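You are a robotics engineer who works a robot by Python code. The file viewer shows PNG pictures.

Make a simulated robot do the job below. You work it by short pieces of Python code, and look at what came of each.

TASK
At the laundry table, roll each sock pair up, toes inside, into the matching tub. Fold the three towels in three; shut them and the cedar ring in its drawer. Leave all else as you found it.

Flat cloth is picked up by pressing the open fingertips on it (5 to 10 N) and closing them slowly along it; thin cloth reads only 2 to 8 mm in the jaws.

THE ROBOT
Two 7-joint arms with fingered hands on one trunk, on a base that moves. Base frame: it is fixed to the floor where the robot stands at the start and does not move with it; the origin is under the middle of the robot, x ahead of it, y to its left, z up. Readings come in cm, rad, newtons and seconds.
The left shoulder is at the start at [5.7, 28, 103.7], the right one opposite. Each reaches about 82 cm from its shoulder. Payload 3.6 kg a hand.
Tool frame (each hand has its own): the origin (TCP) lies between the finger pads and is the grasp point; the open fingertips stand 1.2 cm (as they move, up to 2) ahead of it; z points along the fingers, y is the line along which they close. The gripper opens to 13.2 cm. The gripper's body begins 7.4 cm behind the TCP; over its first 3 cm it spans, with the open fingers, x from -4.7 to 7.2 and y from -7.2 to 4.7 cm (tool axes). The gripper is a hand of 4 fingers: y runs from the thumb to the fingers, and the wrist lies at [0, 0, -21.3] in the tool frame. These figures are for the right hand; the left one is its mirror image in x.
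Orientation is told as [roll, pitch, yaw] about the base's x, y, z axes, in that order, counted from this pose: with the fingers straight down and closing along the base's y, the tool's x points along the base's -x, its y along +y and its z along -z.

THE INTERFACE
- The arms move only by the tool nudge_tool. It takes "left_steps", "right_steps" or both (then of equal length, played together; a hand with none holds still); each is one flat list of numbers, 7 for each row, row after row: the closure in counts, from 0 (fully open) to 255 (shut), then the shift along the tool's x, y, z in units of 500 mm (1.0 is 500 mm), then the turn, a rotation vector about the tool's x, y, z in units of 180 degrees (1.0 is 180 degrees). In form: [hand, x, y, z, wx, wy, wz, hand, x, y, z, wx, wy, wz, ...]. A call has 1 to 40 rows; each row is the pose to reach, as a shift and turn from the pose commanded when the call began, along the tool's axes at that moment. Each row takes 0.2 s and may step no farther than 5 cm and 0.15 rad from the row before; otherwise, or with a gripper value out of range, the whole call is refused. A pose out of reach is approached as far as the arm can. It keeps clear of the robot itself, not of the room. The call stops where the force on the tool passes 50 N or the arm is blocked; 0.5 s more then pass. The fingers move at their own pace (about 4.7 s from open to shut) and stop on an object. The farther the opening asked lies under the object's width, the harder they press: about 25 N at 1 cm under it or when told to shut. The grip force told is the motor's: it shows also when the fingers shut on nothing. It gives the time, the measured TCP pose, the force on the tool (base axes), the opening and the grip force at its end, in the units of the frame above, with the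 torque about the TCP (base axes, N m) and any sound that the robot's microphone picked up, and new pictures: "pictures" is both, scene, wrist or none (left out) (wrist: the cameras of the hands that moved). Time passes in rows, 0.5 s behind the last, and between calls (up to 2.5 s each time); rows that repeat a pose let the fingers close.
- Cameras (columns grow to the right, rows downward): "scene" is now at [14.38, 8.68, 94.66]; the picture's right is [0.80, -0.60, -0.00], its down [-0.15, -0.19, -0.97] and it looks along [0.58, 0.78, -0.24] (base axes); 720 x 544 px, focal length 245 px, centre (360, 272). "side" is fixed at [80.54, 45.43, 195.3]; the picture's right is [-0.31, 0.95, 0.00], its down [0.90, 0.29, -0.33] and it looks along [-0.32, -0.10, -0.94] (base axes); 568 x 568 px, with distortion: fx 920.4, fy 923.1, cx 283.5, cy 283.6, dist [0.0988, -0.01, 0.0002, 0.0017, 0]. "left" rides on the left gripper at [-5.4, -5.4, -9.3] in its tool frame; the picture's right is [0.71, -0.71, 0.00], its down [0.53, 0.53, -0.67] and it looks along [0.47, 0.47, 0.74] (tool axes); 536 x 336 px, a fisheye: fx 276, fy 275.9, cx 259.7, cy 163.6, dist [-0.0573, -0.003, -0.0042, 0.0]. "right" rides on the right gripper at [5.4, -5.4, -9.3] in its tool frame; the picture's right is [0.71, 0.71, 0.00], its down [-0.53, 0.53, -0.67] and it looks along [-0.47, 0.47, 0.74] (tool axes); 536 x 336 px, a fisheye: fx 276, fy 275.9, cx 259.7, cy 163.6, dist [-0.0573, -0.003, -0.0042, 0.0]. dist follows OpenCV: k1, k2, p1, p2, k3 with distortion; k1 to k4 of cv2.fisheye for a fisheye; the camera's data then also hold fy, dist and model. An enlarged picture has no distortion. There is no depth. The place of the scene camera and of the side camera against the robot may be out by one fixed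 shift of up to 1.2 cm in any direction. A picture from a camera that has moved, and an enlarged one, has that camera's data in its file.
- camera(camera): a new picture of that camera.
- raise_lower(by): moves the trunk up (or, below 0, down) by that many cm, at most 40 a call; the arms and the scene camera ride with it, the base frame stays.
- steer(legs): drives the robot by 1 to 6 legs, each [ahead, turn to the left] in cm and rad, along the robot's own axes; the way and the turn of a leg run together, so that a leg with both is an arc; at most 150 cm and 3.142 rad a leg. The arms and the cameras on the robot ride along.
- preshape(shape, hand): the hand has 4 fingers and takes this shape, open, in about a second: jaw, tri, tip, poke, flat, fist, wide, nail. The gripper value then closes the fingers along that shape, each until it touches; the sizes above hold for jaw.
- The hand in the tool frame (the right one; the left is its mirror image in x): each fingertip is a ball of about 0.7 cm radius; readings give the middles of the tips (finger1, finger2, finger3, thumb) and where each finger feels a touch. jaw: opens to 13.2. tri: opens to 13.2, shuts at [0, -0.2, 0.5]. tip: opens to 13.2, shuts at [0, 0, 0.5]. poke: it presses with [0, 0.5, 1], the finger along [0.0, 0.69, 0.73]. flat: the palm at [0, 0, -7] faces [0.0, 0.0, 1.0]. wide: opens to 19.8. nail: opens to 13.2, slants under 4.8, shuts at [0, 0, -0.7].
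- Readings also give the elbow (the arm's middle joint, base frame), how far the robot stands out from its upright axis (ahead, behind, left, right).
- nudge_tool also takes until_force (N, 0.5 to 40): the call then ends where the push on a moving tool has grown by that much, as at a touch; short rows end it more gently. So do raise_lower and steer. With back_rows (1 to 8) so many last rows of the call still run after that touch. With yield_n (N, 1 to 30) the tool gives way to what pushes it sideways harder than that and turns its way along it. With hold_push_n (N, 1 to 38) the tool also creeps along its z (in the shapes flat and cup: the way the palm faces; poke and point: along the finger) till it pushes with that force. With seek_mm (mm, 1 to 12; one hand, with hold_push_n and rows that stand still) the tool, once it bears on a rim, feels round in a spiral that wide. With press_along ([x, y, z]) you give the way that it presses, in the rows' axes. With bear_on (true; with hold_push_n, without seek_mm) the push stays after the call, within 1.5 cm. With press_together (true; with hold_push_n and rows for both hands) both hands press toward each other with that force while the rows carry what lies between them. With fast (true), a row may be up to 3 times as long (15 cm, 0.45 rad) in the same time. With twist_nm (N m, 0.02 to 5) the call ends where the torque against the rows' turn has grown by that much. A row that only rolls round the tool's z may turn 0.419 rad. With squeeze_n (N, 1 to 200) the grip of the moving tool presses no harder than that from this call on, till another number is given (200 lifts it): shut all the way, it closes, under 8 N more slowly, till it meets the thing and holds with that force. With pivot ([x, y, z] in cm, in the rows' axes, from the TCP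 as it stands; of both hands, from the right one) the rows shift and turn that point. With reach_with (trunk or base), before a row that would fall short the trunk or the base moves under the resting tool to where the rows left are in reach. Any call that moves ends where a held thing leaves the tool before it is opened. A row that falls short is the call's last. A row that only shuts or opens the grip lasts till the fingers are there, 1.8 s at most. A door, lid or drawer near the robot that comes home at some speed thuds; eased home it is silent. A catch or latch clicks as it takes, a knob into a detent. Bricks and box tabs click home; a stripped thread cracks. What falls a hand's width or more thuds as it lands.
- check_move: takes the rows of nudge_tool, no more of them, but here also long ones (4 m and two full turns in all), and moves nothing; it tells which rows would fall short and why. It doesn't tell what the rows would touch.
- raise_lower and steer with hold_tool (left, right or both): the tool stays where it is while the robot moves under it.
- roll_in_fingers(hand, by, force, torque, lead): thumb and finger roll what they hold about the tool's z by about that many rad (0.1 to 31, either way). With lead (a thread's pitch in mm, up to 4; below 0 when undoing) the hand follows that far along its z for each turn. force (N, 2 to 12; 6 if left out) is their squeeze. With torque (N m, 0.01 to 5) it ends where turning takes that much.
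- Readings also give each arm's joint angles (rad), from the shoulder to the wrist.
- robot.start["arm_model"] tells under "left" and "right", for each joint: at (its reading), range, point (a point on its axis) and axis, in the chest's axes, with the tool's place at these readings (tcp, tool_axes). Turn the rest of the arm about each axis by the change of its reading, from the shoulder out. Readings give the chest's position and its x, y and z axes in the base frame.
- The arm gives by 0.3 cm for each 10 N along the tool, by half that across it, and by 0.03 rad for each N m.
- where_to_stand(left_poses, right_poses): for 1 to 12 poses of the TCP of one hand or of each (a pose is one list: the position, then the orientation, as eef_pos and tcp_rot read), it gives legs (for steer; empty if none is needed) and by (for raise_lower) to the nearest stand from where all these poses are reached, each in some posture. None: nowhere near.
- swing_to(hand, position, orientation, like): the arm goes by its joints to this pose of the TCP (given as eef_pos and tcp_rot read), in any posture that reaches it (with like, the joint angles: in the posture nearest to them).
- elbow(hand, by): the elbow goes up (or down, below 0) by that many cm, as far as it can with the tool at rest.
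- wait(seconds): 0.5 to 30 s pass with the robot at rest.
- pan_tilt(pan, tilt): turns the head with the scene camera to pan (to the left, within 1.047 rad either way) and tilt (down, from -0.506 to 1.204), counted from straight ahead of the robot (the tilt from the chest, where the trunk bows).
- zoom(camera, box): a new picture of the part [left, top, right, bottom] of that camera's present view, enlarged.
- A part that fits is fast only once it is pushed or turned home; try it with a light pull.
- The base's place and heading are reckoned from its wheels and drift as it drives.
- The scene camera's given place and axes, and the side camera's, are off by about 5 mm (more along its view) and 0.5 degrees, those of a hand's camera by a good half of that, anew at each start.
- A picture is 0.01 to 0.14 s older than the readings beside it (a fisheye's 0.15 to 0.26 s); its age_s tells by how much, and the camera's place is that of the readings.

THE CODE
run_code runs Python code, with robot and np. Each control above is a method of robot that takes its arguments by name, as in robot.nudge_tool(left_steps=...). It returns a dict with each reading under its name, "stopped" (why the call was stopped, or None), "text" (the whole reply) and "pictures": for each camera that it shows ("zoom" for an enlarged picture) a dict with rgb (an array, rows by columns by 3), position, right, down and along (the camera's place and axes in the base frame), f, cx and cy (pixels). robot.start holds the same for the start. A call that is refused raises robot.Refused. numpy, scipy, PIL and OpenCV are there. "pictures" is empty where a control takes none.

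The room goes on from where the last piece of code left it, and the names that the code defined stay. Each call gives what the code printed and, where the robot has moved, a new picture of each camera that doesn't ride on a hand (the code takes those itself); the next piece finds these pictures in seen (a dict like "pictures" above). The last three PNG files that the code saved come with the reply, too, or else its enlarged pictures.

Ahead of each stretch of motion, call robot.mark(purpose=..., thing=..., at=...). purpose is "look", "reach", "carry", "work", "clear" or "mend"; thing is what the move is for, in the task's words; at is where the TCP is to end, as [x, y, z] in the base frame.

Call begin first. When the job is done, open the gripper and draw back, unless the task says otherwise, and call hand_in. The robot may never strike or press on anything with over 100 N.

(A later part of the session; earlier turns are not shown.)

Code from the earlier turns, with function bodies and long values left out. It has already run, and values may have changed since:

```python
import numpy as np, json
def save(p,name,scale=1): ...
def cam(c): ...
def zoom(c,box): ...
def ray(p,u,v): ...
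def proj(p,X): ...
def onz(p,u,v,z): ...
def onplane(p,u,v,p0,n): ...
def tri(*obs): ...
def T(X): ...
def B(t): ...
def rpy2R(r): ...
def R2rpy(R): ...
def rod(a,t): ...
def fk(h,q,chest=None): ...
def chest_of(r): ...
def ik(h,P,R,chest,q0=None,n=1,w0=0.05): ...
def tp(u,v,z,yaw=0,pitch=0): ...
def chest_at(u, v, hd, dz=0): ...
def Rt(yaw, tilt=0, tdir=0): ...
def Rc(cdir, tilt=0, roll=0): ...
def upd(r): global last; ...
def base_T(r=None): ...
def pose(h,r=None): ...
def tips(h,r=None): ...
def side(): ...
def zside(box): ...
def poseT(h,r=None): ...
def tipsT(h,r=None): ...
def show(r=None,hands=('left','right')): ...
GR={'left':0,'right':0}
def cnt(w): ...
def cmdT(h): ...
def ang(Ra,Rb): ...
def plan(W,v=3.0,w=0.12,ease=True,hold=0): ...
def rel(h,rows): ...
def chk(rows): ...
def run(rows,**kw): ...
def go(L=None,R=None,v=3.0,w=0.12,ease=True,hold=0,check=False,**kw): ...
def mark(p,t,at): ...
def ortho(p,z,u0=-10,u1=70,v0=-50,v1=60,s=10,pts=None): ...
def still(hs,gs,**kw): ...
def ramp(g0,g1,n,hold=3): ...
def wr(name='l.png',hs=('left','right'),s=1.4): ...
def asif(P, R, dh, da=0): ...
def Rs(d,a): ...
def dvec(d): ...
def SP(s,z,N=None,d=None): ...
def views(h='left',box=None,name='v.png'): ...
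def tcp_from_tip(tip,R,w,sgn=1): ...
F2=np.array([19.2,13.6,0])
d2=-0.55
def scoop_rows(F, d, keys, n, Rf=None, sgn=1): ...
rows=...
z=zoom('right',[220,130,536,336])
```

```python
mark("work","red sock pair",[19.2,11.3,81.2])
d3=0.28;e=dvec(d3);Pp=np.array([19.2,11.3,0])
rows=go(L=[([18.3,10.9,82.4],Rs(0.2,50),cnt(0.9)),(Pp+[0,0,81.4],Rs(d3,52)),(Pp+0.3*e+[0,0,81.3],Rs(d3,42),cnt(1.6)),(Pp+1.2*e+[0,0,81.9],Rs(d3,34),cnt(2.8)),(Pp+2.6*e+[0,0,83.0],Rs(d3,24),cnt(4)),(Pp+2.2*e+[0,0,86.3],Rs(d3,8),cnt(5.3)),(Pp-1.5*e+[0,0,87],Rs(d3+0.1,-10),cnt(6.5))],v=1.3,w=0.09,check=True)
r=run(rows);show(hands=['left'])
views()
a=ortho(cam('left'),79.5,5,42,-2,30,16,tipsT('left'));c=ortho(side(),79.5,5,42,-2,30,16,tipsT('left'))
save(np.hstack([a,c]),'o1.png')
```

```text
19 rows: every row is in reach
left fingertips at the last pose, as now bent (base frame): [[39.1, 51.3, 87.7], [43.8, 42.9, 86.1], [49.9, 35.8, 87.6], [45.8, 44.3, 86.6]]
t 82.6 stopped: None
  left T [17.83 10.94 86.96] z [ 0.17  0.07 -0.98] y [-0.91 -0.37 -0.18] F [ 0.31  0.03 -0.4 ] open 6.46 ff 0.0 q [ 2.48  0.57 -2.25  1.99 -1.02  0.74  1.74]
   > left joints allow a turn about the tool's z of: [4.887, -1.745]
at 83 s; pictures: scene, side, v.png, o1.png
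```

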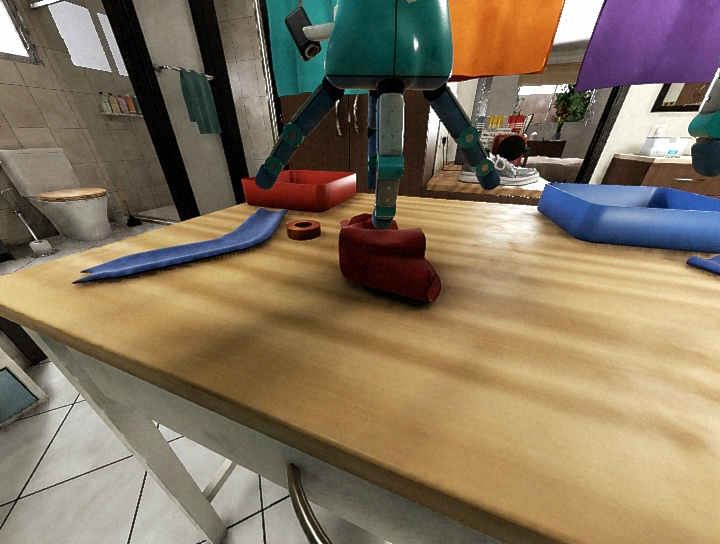

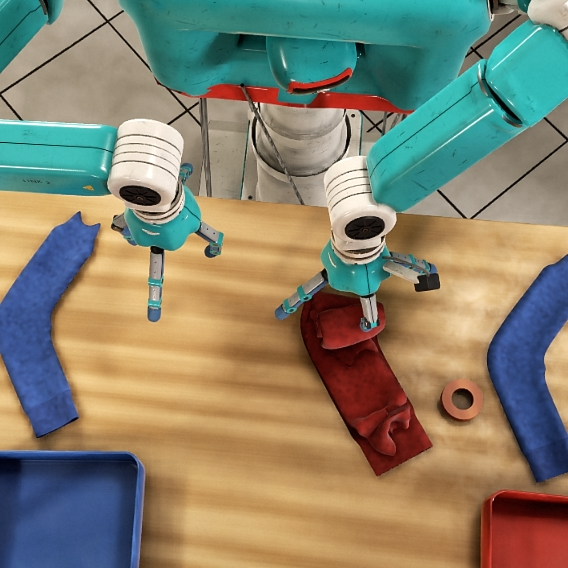

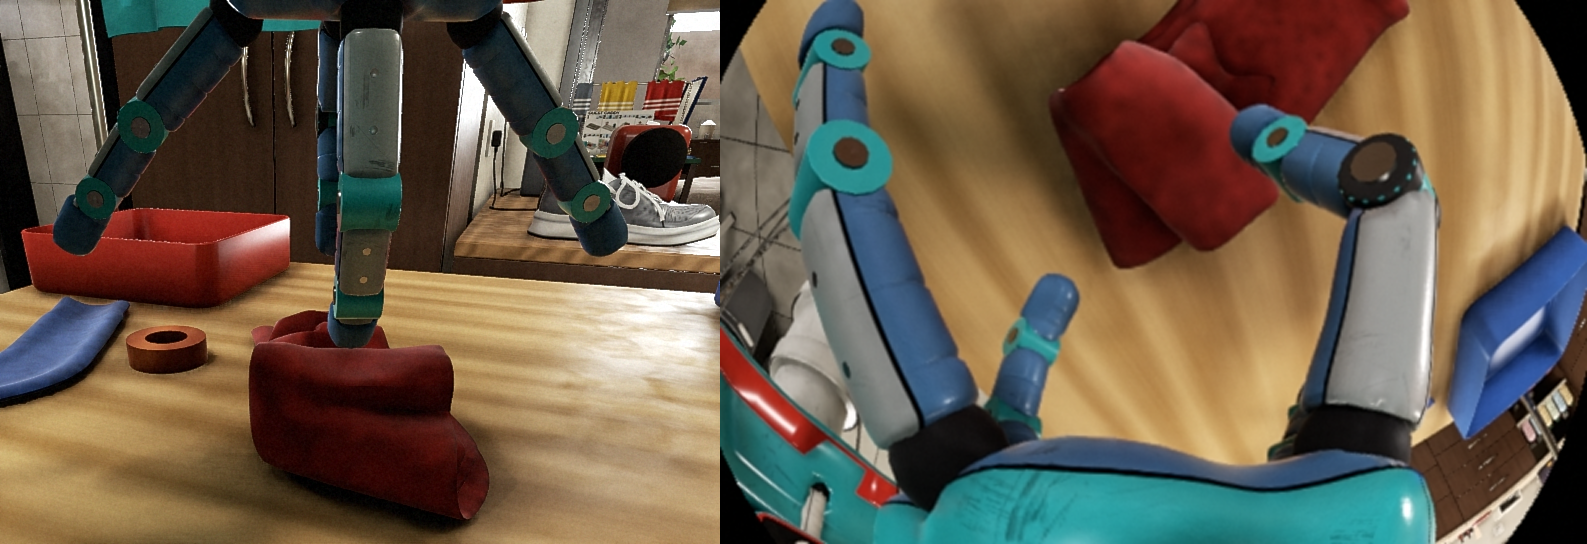

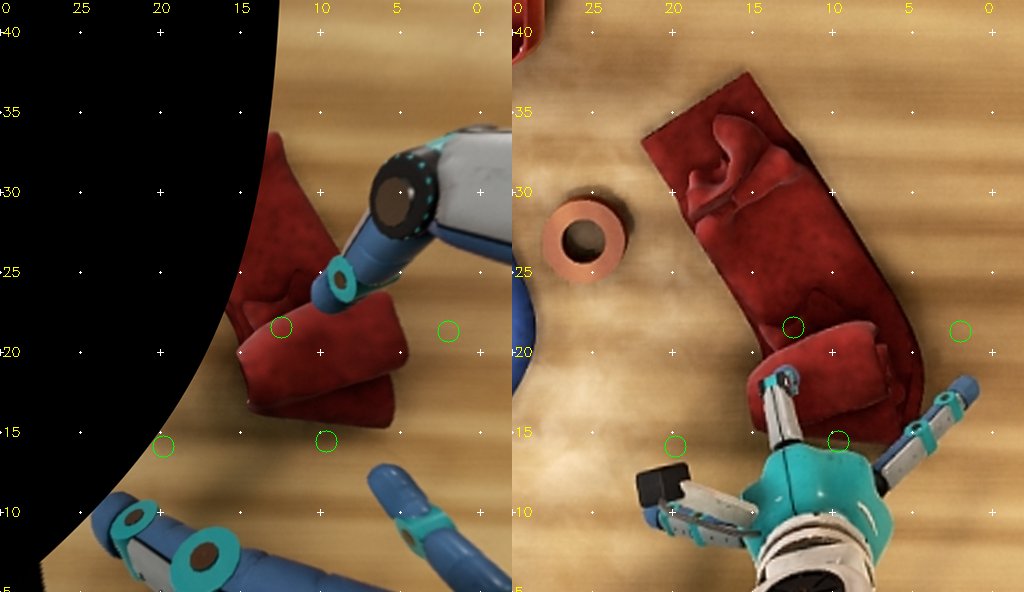

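```python
F3=np.array([15.5,9.4,0]);d3=0.33
R=Rs(d3,-33);P=tcp_from_tip(SP(-1.1,78.55,F3,dvec(d3)),R,7.0)
mark("reach","red sock pair",P)
rows=go(L=[(P+[-0.3,0,3.3],R,cnt(7.0)),(P+[0,0,0.0],)],v=1.4,check=True)
r=run(rows);show(hands=['left']);print(tipsT('left'))
views()
```

```text
7 rows: every row is in reach
left fingertips at the last pose, as now bent (base frame): [[39.0, 50.5, 82.0], [42.0, 41.0, 78.6], [49.2, 34.2, 81.9], [47.5, 44.5, 82.9]]
t 84.4 stopped: None
  left T [17.46 10.03 81.18] z [ 0.51  0.17 -0.84] y [-0.8  -0.27 -0.54] F [ 0.38  0.32 -1.7 ] open 6.93 ff 0.1 q [ 2.41  0.32 -2.21  2.15 -1.81  0.87  2.61]
   > left joints allow a turn about the tool's z of: [1.92, -0.524]
[[13.86 18.94 82.01]
 [14.39  9.07 78.54]
 [20.11  0.77 81.99]
 [20.93 11.3  83.02]]
at 85 s; pictures: scene, side, v.png
```

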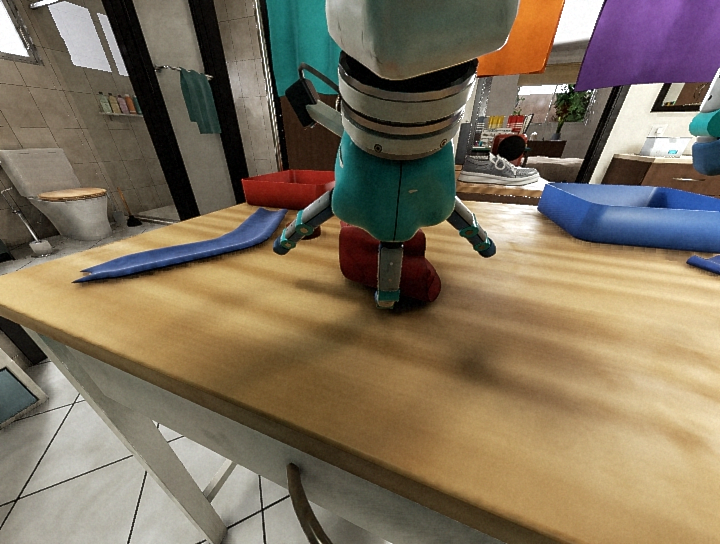

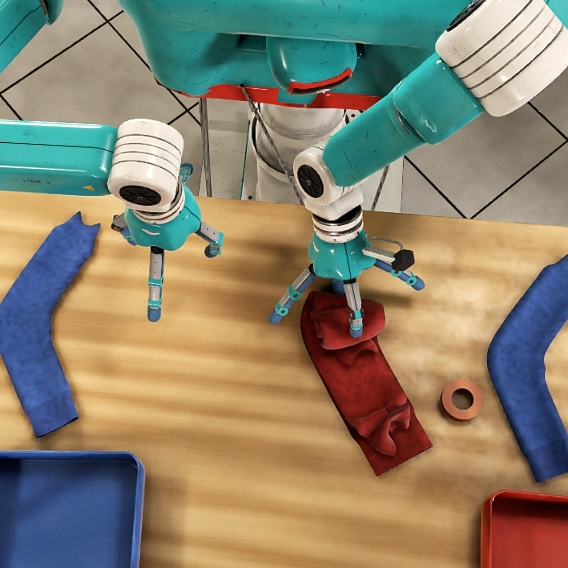

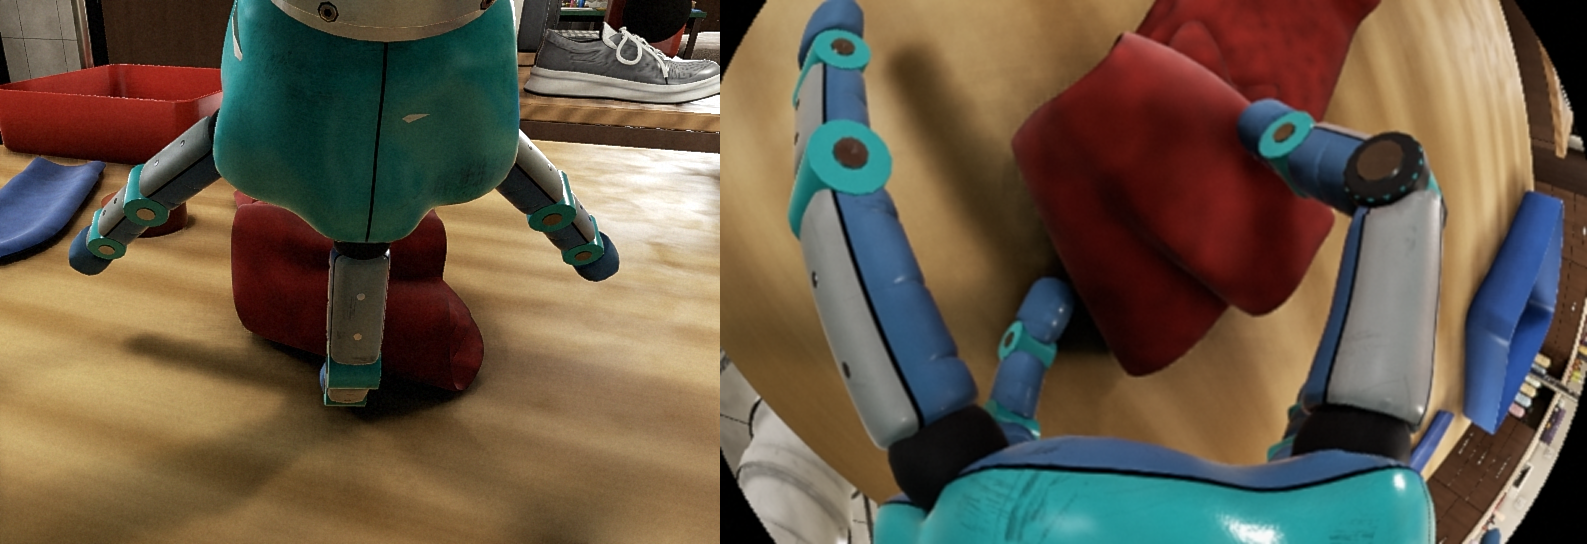

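```python
rows=scoop_rows(F3,d3,[(0,-1.1,78.54,7.0,-33),(0.6,1.1,78.5,4.4,-32),(1,2.2,78.9,2.6,-27)],10)
Pg=rows[-1][0];print(Pg)
mark("work","red sock pair",[23.6,12.9,81.8])
r=run({'left':rows},squeeze_n=8);show(hands=['left'])
views(name='v0.png')
rows=go(L=[([20.3,11.0,81.3],Rs(0.38,-5)),([21.6,11.7,82.2],Rs(0.44,22)),([23.0,12.5,82.2],Rs(0.5,44)),([23.8,12.9,81.7],Rs(0.52,54))],v=1.3,w=0.1,check=True)
```

```text
[18.99 10.6  80.2 ]
t 87.9 stopped: None
  left T [18.99 10.53 80.24] z [ 0.43  0.14 -0.89] y [-0.84 -0.29 -0.46] F [-0.01  0.41 -0.8 ] open 2.58 ff 4.8 q [ 2.33  0.4  -2.21  2.08 -1.75  0.82  2.44]
   > left joints allow a turn about the tool's z of: [5.411, -0.698]
16 rows: every row is in reach
left fingertips at the last pose, as now bent (base frame): [[44.5, 52.8, 81.6], [49.3, 46.2, 82.6], [55.4, 40.9, 81.5], [50.5, 47.4, 80.0]]
at 88 s; pictures: scene, side, v0.png
```

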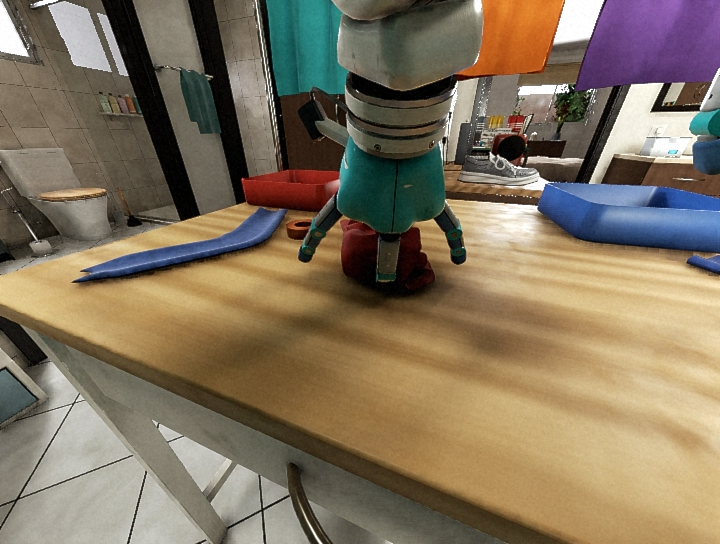

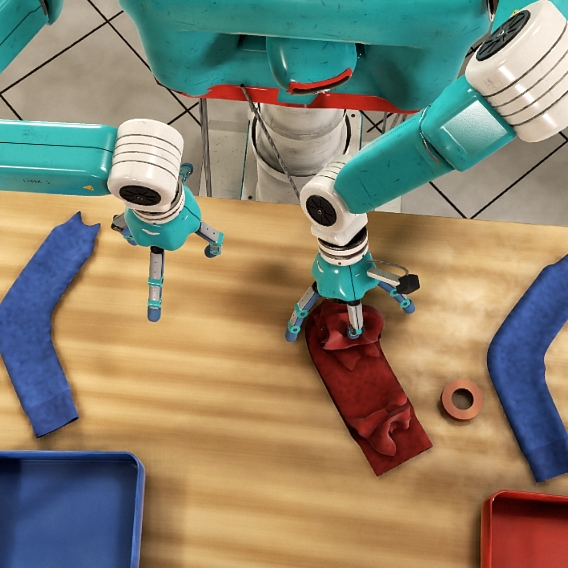

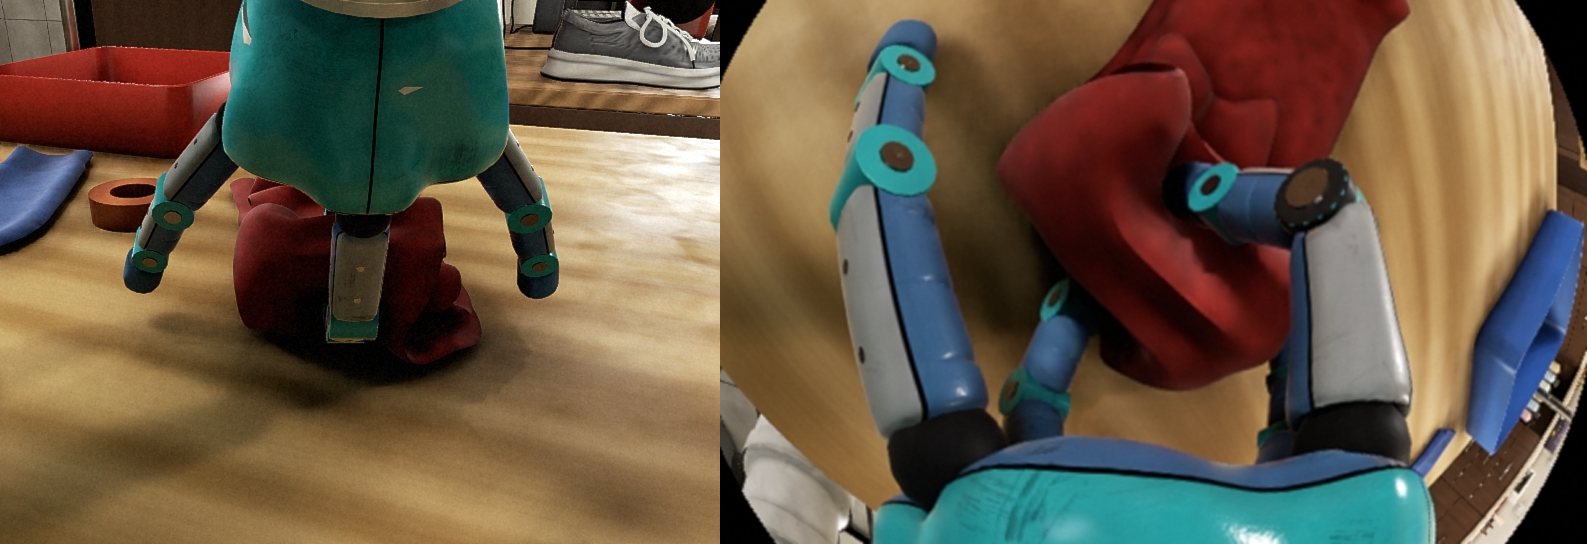

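```python
r=go(L=[([19.7,10.8,81.4],Rs(0.38,-5)),([20.6,11.3,82.3],Rs(0.44,22)),([22.2,12.1,82.4],Rs(0.5,43)),([23.5,12.8,81.8],Rs(0.52,52))],v=1.3,w=0.1);show(hands=['left'])
views()
```

```text
t 91.7 stopped: None
  left T [23.52 12.87 81.78] z [-0.68 -0.39 -0.61] y [-0.53 -0.31  0.79] F [-0.87 -0.21  1.2 ] open 2.14 ff 0.6 q [ 1.6   0.55 -1.74  0.87 -0.45  1.71  1.  ]
   > left joints allow a turn about the tool's z of: [4.189, -2.269]
at 93 s; pictures: scene, side, v.png
```

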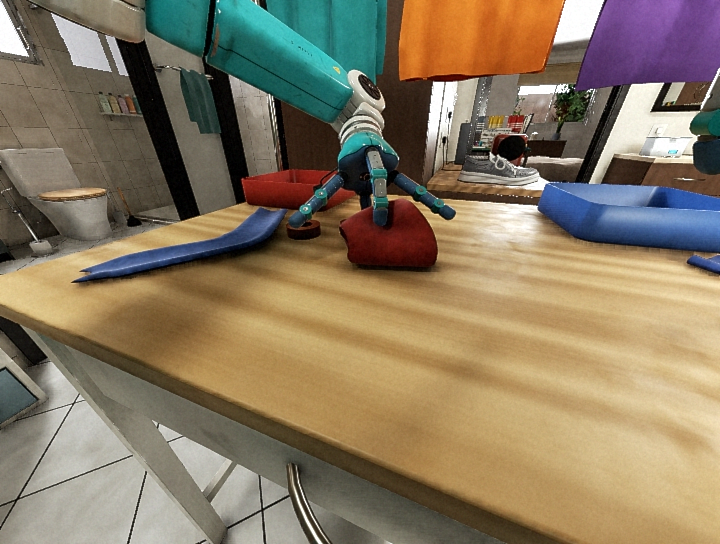

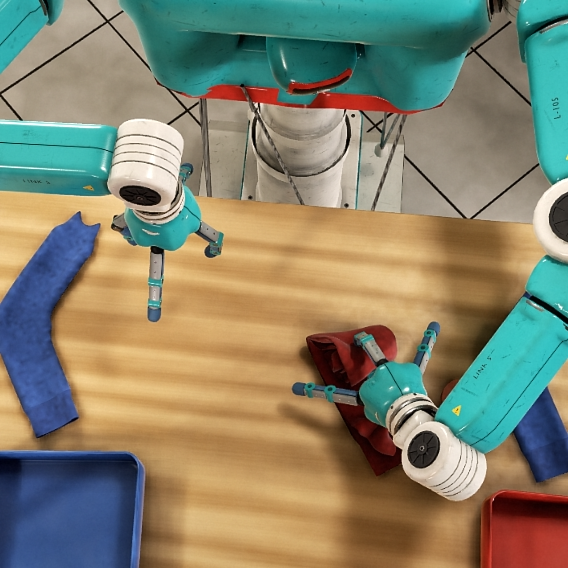

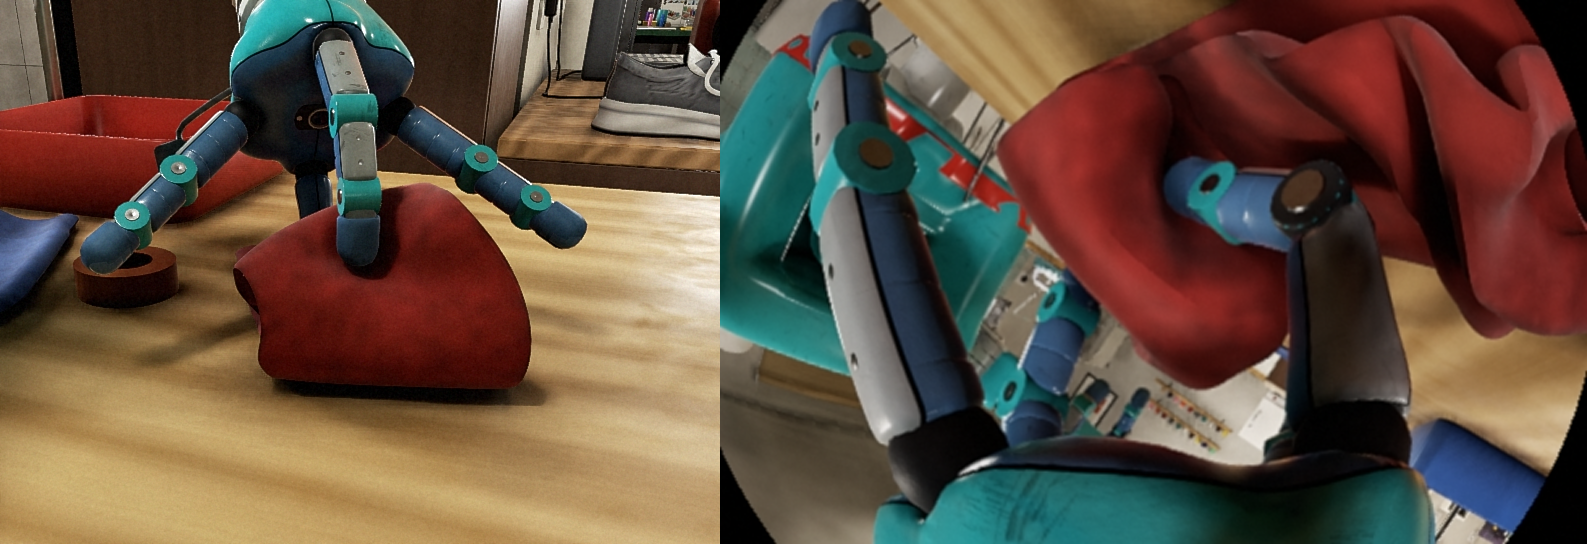

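```python
d4=0.52;e=dvec(d4);Pp=np.array([23.5,12.8,0])
mark("clear","red sock pair",Pp+0.5*e+[0,0,88])
rows=go(L=[(Pp+0.8*e+[0,0,81.4],Rs(d4,46)),(Pp+1.6*e+[0,0,81.6],Rs(d4,38),cnt(3.2)),(Pp+3.0*e+[0,0,82.4],Rs(d4,27),cnt(4.4)),(Pp+3.6*e+[0,0,84.0],Rs(d4,17),cnt(5.6)),(Pp+2.8*e+[0,0,87],Rs(d4,3),cnt(6.5)),(Pp+0.5*e+[0,0,88],Rs(d4-0.05,-12),cnt(7.2))],v=1.3,w=0.09,check=True)
r=run(rows);show(hands=['left'])
views()
a=ortho(cam('left'),79.5,10,42,0,32,18,tipsT('left'));c=ortho(side(),79.5,10,42,0,32,18,tipsT('left'))
save(np.hstack([a,c]),'o1.png')
```

```text
14 rows: every row is in reach
left fingertips at the last pose, as now bent (base frame): [[43.9, 54.2, 88.8], [48.9, 46.0, 87.1], [56.1, 39.6, 88.7], [51.5, 48.1, 87.8]]
t 96.2 stopped: None
  left T [23.93 13.02 87.94] z [ 0.19  0.09 -0.98] y [-0.87 -0.44 -0.21] F [ 0.77  0.23 -0.9 ] open 7.15 ff 0.1 q [ 2.27  0.7  -2.07  1.81 -1.18  0.99  1.75]
   > left joints allow a turn about the tool's z of: [4.712, -1.571]
at 96 s; pictures: scene, side, v.png, o1.png
```

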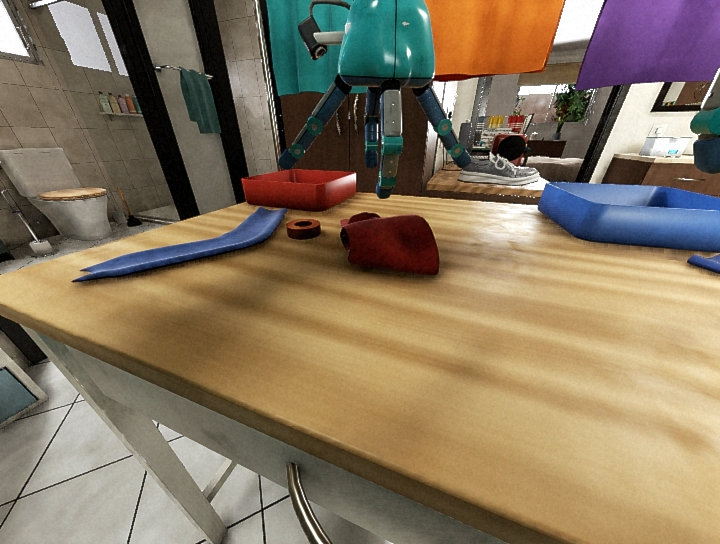

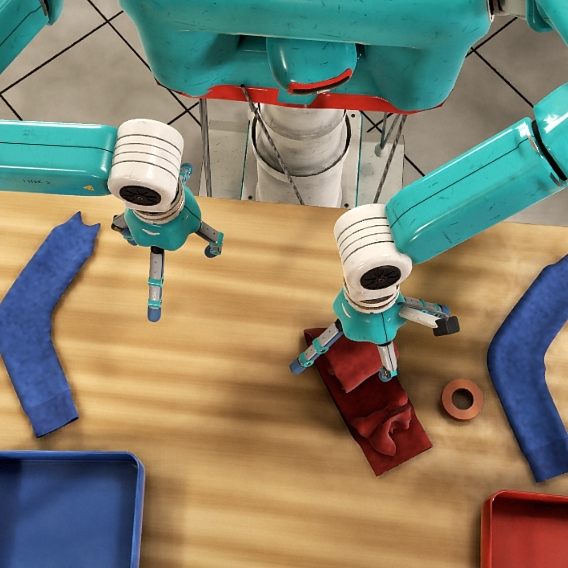

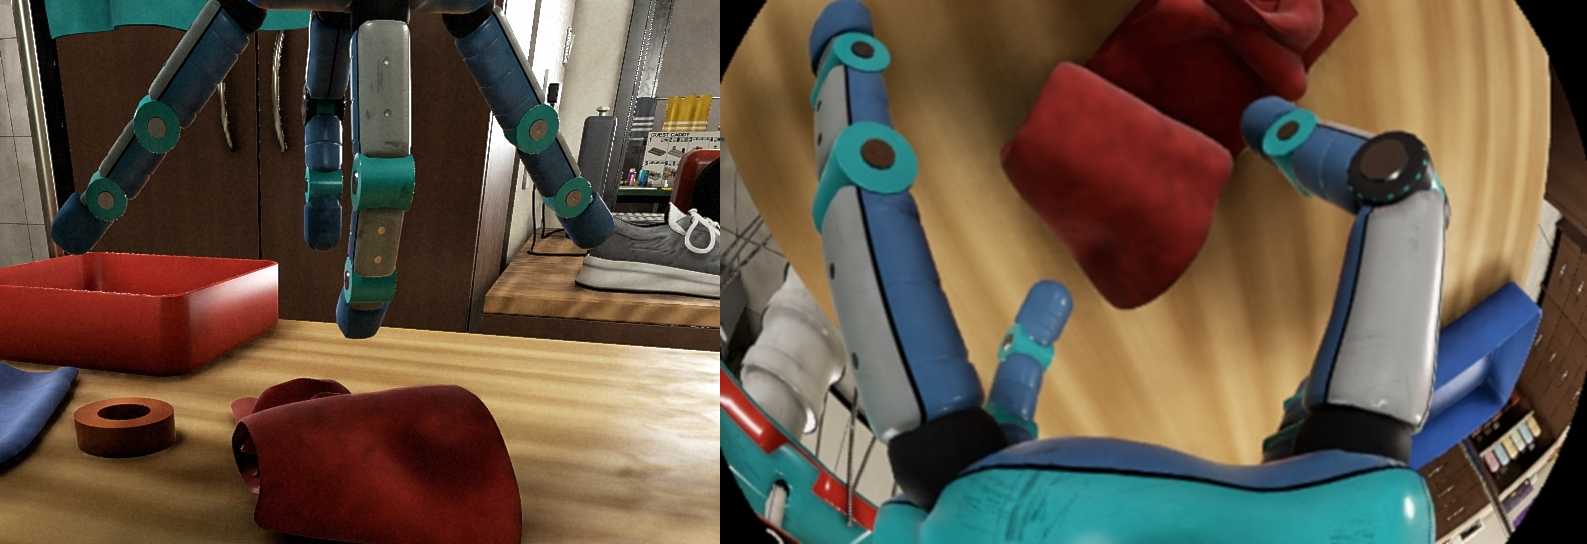

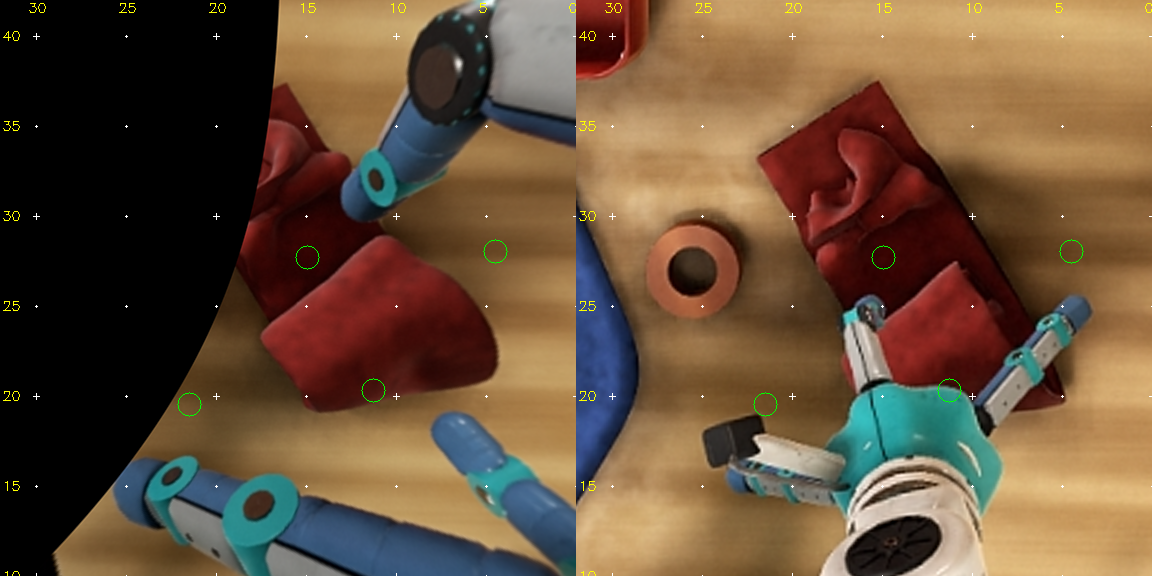

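```python
F4=np.array([19.9,10.5,0]);d4=0.42
R=Rs(d4,-33);P=tcp_from_tip(SP(-1.1,78.55,F4,dvec(d4)),R,7.2)
mark("reach","red sock pair",P)
rows=go(L=[(P+[-0.3,0,3.5],R,cnt(7.2)),(P+[0,0,0.0],)],v=1.4,check=True)
r=run(rows)
rows=scoop_rows(F4,d4,[(0,-1.1,78.55,7.2,-33),(0.6,0.9,78.5,4.7,-32),(1,1.9,78.9,2.9,-28)],10)
Pg=rows[-1][0];print(Pg)
mark("work","red sock pair",Pg)
r=run({'left':rows},squeeze_n=8);show(hands=['left'])
views()
```

```text
7 rows: every row is in reach
left fingertips at the last pose, as now bent (base frame): [[42.4, 52.3, 82.0], [45.9, 43.0, 78.6], [53.9, 37.1, 81.9], [51.6, 47.3, 83.2]]
[23.1  11.93 80.3 ]
t 100.6 stopped: None
  left T [23.16 11.97 80.31] z [ 0.43  0.19 -0.88] y [-0.8  -0.36 -0.47] F [ 0.31  0.03 -1.2 ] open 2.62 ff 3.1 q [ 2.29  0.42 -2.25  1.95 -1.66  0.83  2.33]
   > left joints allow a turn about the tool's z of: [5.236, -0.698]
at 101 s; pictures: scene, side, v.png
```

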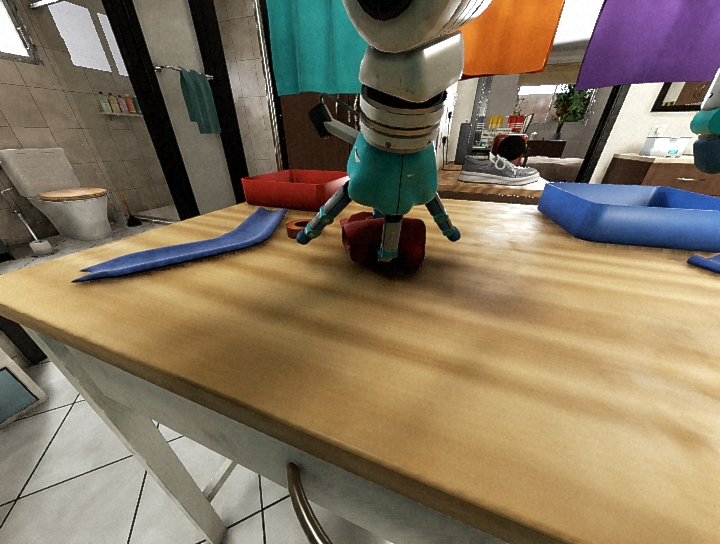

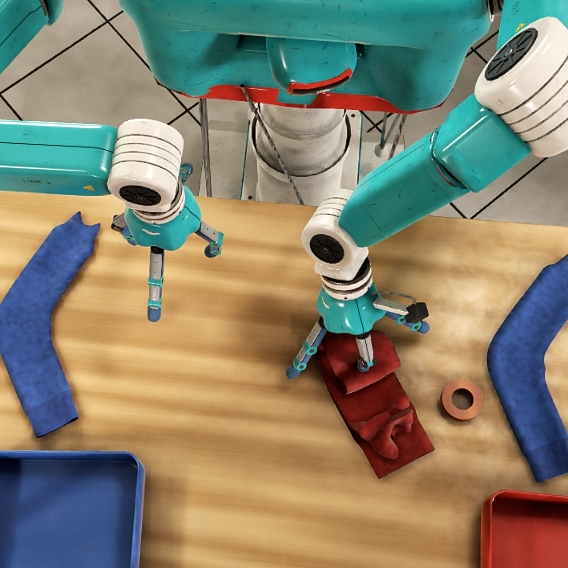

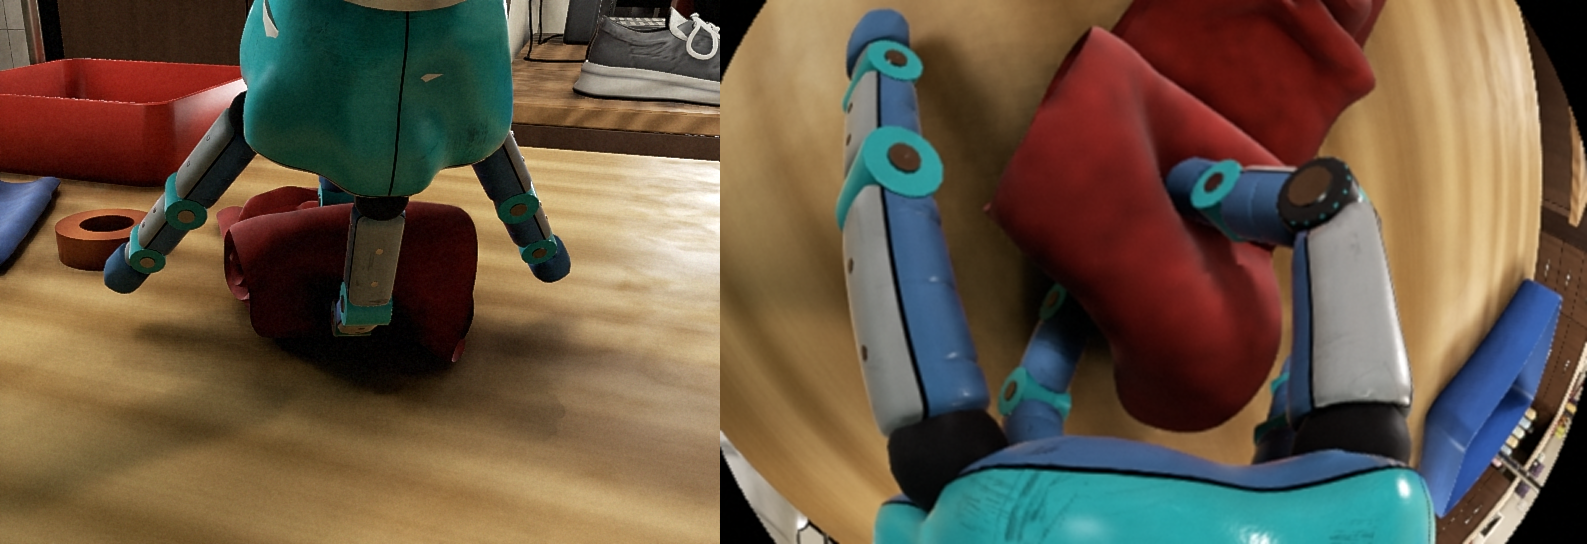

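```python
mark("work","red sock pair",[22.4,11.6,81.9])
rows=go(L=[([19.6,10.0,81.3],Rs(0.45,-12),cnt(2.2)),([18.4,9.4,82.3],Rs(0.5,16)),([20.4,10.5,82.7],Rs(0.52,41)),([22.4,11.6,81.9],Rs(0.53,53))],v=1.4,w=0.1,check=True)
r=run(rows);show(hands=['left'])
views()
```

```text
16 rows: every row is in reach
left fingertips at the last pose, as now bent (base frame): [[43.0, 52.1, 82.2], [47.9, 44.3, 82.9], [55.6, 38.8, 82.2], [49.5, 45.7, 80.1]]
t 105.1 stopped: None
  left T [22.4  11.55 81.92] z [-0.69 -0.41 -0.6 ] y [-0.52 -0.3   0.8 ] F [-0.7   0.06  1.1 ] open 1.66 ff 0.8 q [ 1.59  0.57 -1.7   0.95 -0.47  1.66  1.05]
   > left joints allow a turn about the tool's z of: [4.363, -2.269]
at 106 s; pictures: scene, side, v.png
```

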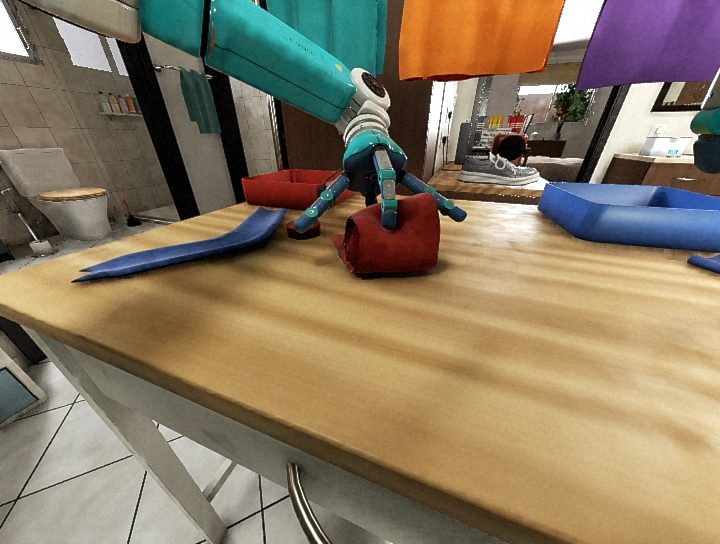

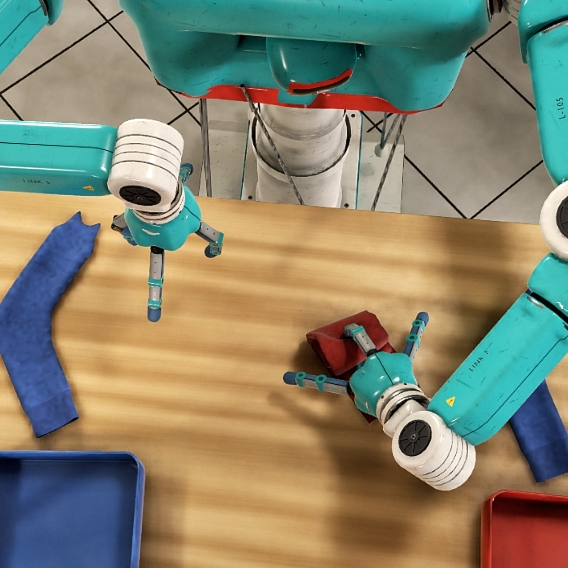

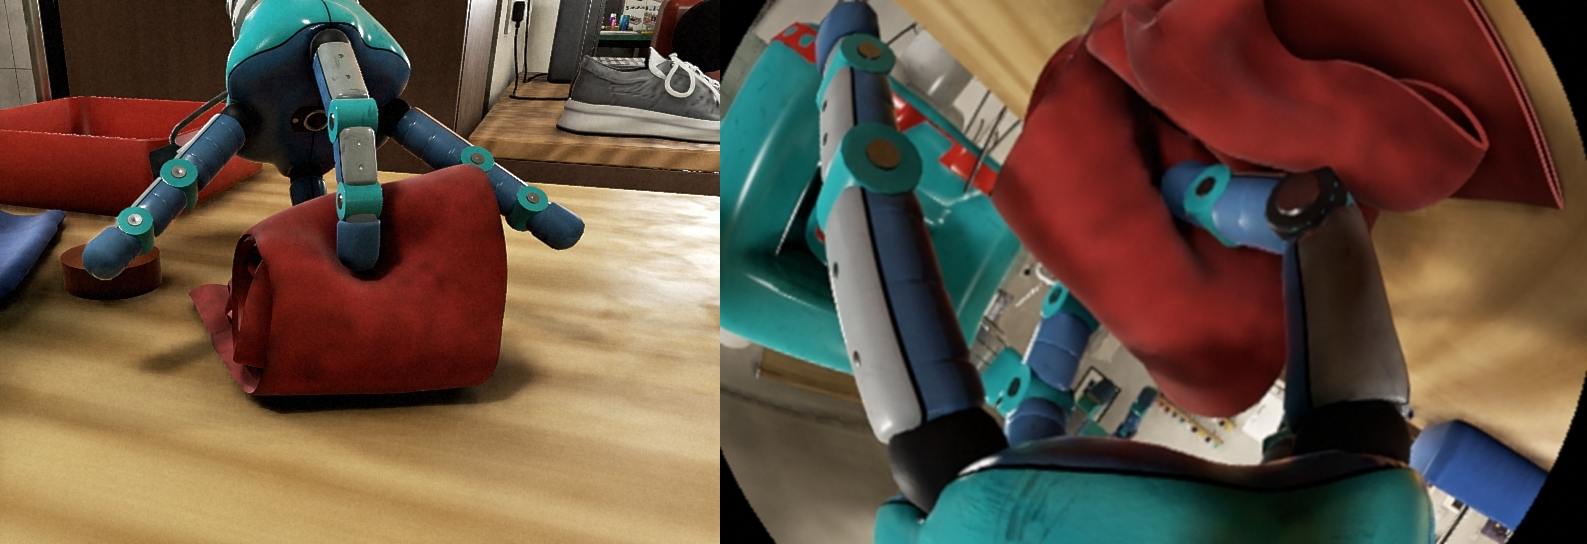

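```python
def release_fwd(h,Pp,d,z0,Rf=None,a0=47,w0=None,check=True,back=0.5,zup=88.3):
    Rf=Rf or Rs;e=dvec(d);Pp=np.array([Pp[0],Pp[1],0.])
    wp=[(Pp+1.0*e+[0,0,z0-0.4],Rf(d,a0)),(Pp+2.0*e+[0,0,z0-0.2],Rf(d,a0-8),cnt(3.0)),(Pp+3.4*e+[0,0,z0+0.6],Rf(d,27),cnt(4.4)),(Pp+4.0*e+[0,0,z0+2.2],Rf(d,17),cnt(5.8)),(Pp+3.2*e+[0,0,zup-1],Rf(d,3),cnt(6.8)),(Pp+back*e+[0,0,zup],Rf(d,-12),cnt(7.4))]
    rows=go(**{('L' if h=='left' else 'R'):wp},v=1.3,w=0.09,check=True)
    return run(rows)
mark("clear","red sock pair",[23,12,88.3])
r=release_fwd('left',[22.4,11.6],0.53,81.9);show(hands=['left'])
views()
a=ortho(cam('left'),79.5,10,42,0,32,18,tipsT('left'));c=ortho(side(),79.5,10,42,0,32,18,tipsT('left'))
save(np.hstack([a,c]),'o1.png')
```

```text
15 rows: every row is in reach
left fingertips at the last pose, as now bent (base frame): [[42.8, 52.2, 89.0], [48.4, 44.7, 87.4], [55.7, 38.7, 88.9], [50.5, 46.7, 88.1]]
t 109.2 stopped: None
  left T [22.8  11.84 88.35] z [ 0.18  0.11 -0.98] y [-0.84 -0.5  -0.21] F [ 0.53  0.08 -0.6 ] open 7.34 ff 0.0 q [ 2.27  0.67 -2.04  1.81 -1.18  1.03  1.86]
   > left joints allow a turn about the tool's z of: [4.887, -1.571]
at 109 s; pictures: scene, side, v.png, o1.png
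```

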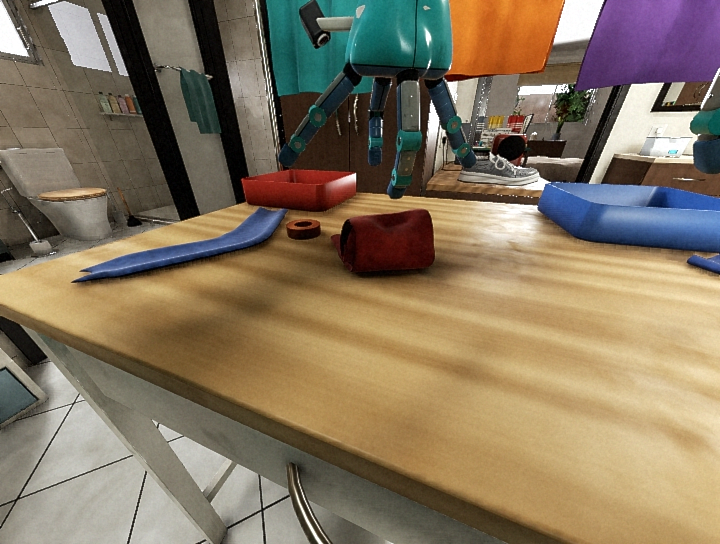

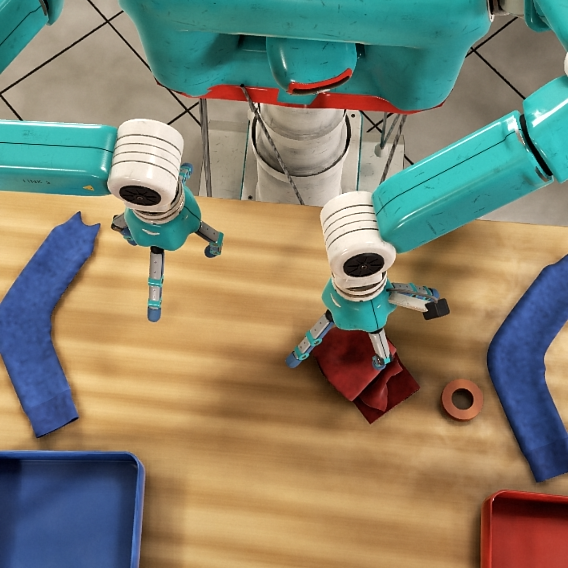

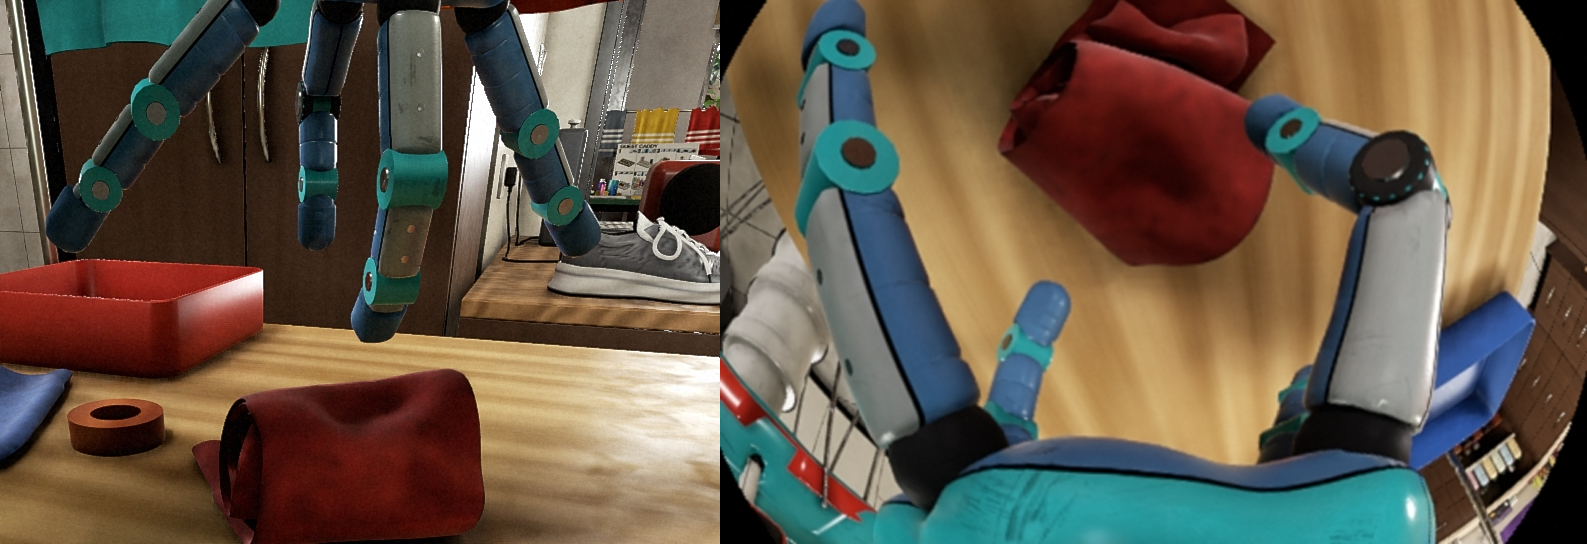

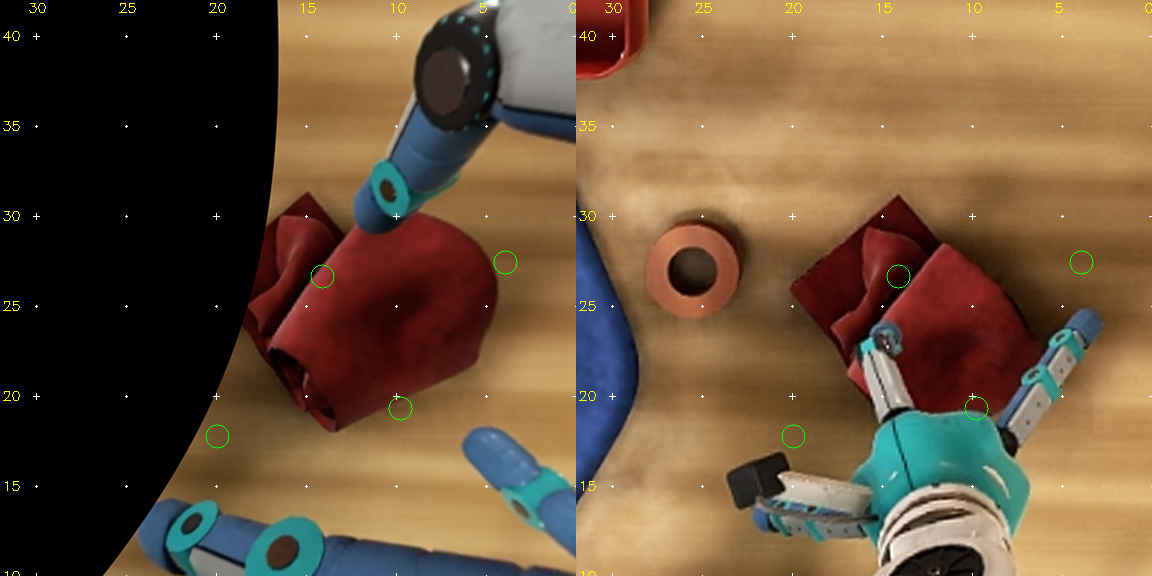

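```python
F5=np.array([20,9.7,0]);d5=0.6
R=Rs(d5,-31);P=tcp_from_tip(SP(-1.2,78.55,F5,dvec(d5)),R,7.6)
mark("reach","red sock pair",P)
rows=go(L=[(P+[-0.3,0,3.8],R,cnt(7.6)),(P+[0,0,0.0],)],v=1.4,check=True)
r=run(rows)
rows=scoop_rows(F5,d5,[(0,-1.2,78.55,7.6,-31),(0.6,0.9,78.5,4.9,-31),(1,2.0,78.9,2.8,-27)],10)
Pg=rows[-1][0];print(Pg)
mark("work","red sock pair",[23.6,12.4,82])
r=run({'left':rows},squeeze_n=8);show(hands=['left'])
views(name='v0.png')
rows=go(L=[([20.8,10.4,81.3],Rs(0.62,-10),cnt(2.4)),([20.2,10.0,82.3],Rs(0.65,16)),([21.9,11.2,82.7],Rs(0.67,41)),([23.8,12.7,82.0],Rs(0.68,53))],v=1.4,w=0.1,check=True)
```

```text
7 rows: every row is in reach
left fingertips at the last pose, as now bent (base frame): [[41.3, 50.8, 81.9], [46.3, 42.1, 78.5], [55.2, 38.2, 81.6], [51.4, 47.6, 83.0]]
[22.96 11.72 80.24]
t 113.4 stopped: None
  left T [22.92 11.73 80.29] z [ 0.37  0.26 -0.89] y [-0.73 -0.5  -0.46] F [ 0.38  0.32 -0.3 ] open 2.85 ff 6.5 q [ 2.27  0.39 -2.22  1.88 -1.51  0.91  2.37]
   > left joints allow a turn about the tool's z of: [5.236, -0.698]
16 rows: every row is in reach
left fingertips at the last pose, as now bent (base frame): [[43.9, 51.2, 81.7], [49.5, 45.9, 82.9], [56.7, 41.4, 81.9], [50.6, 47.3, 80.4]]
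at 114 s; pictures: scene, side, v0.png
```

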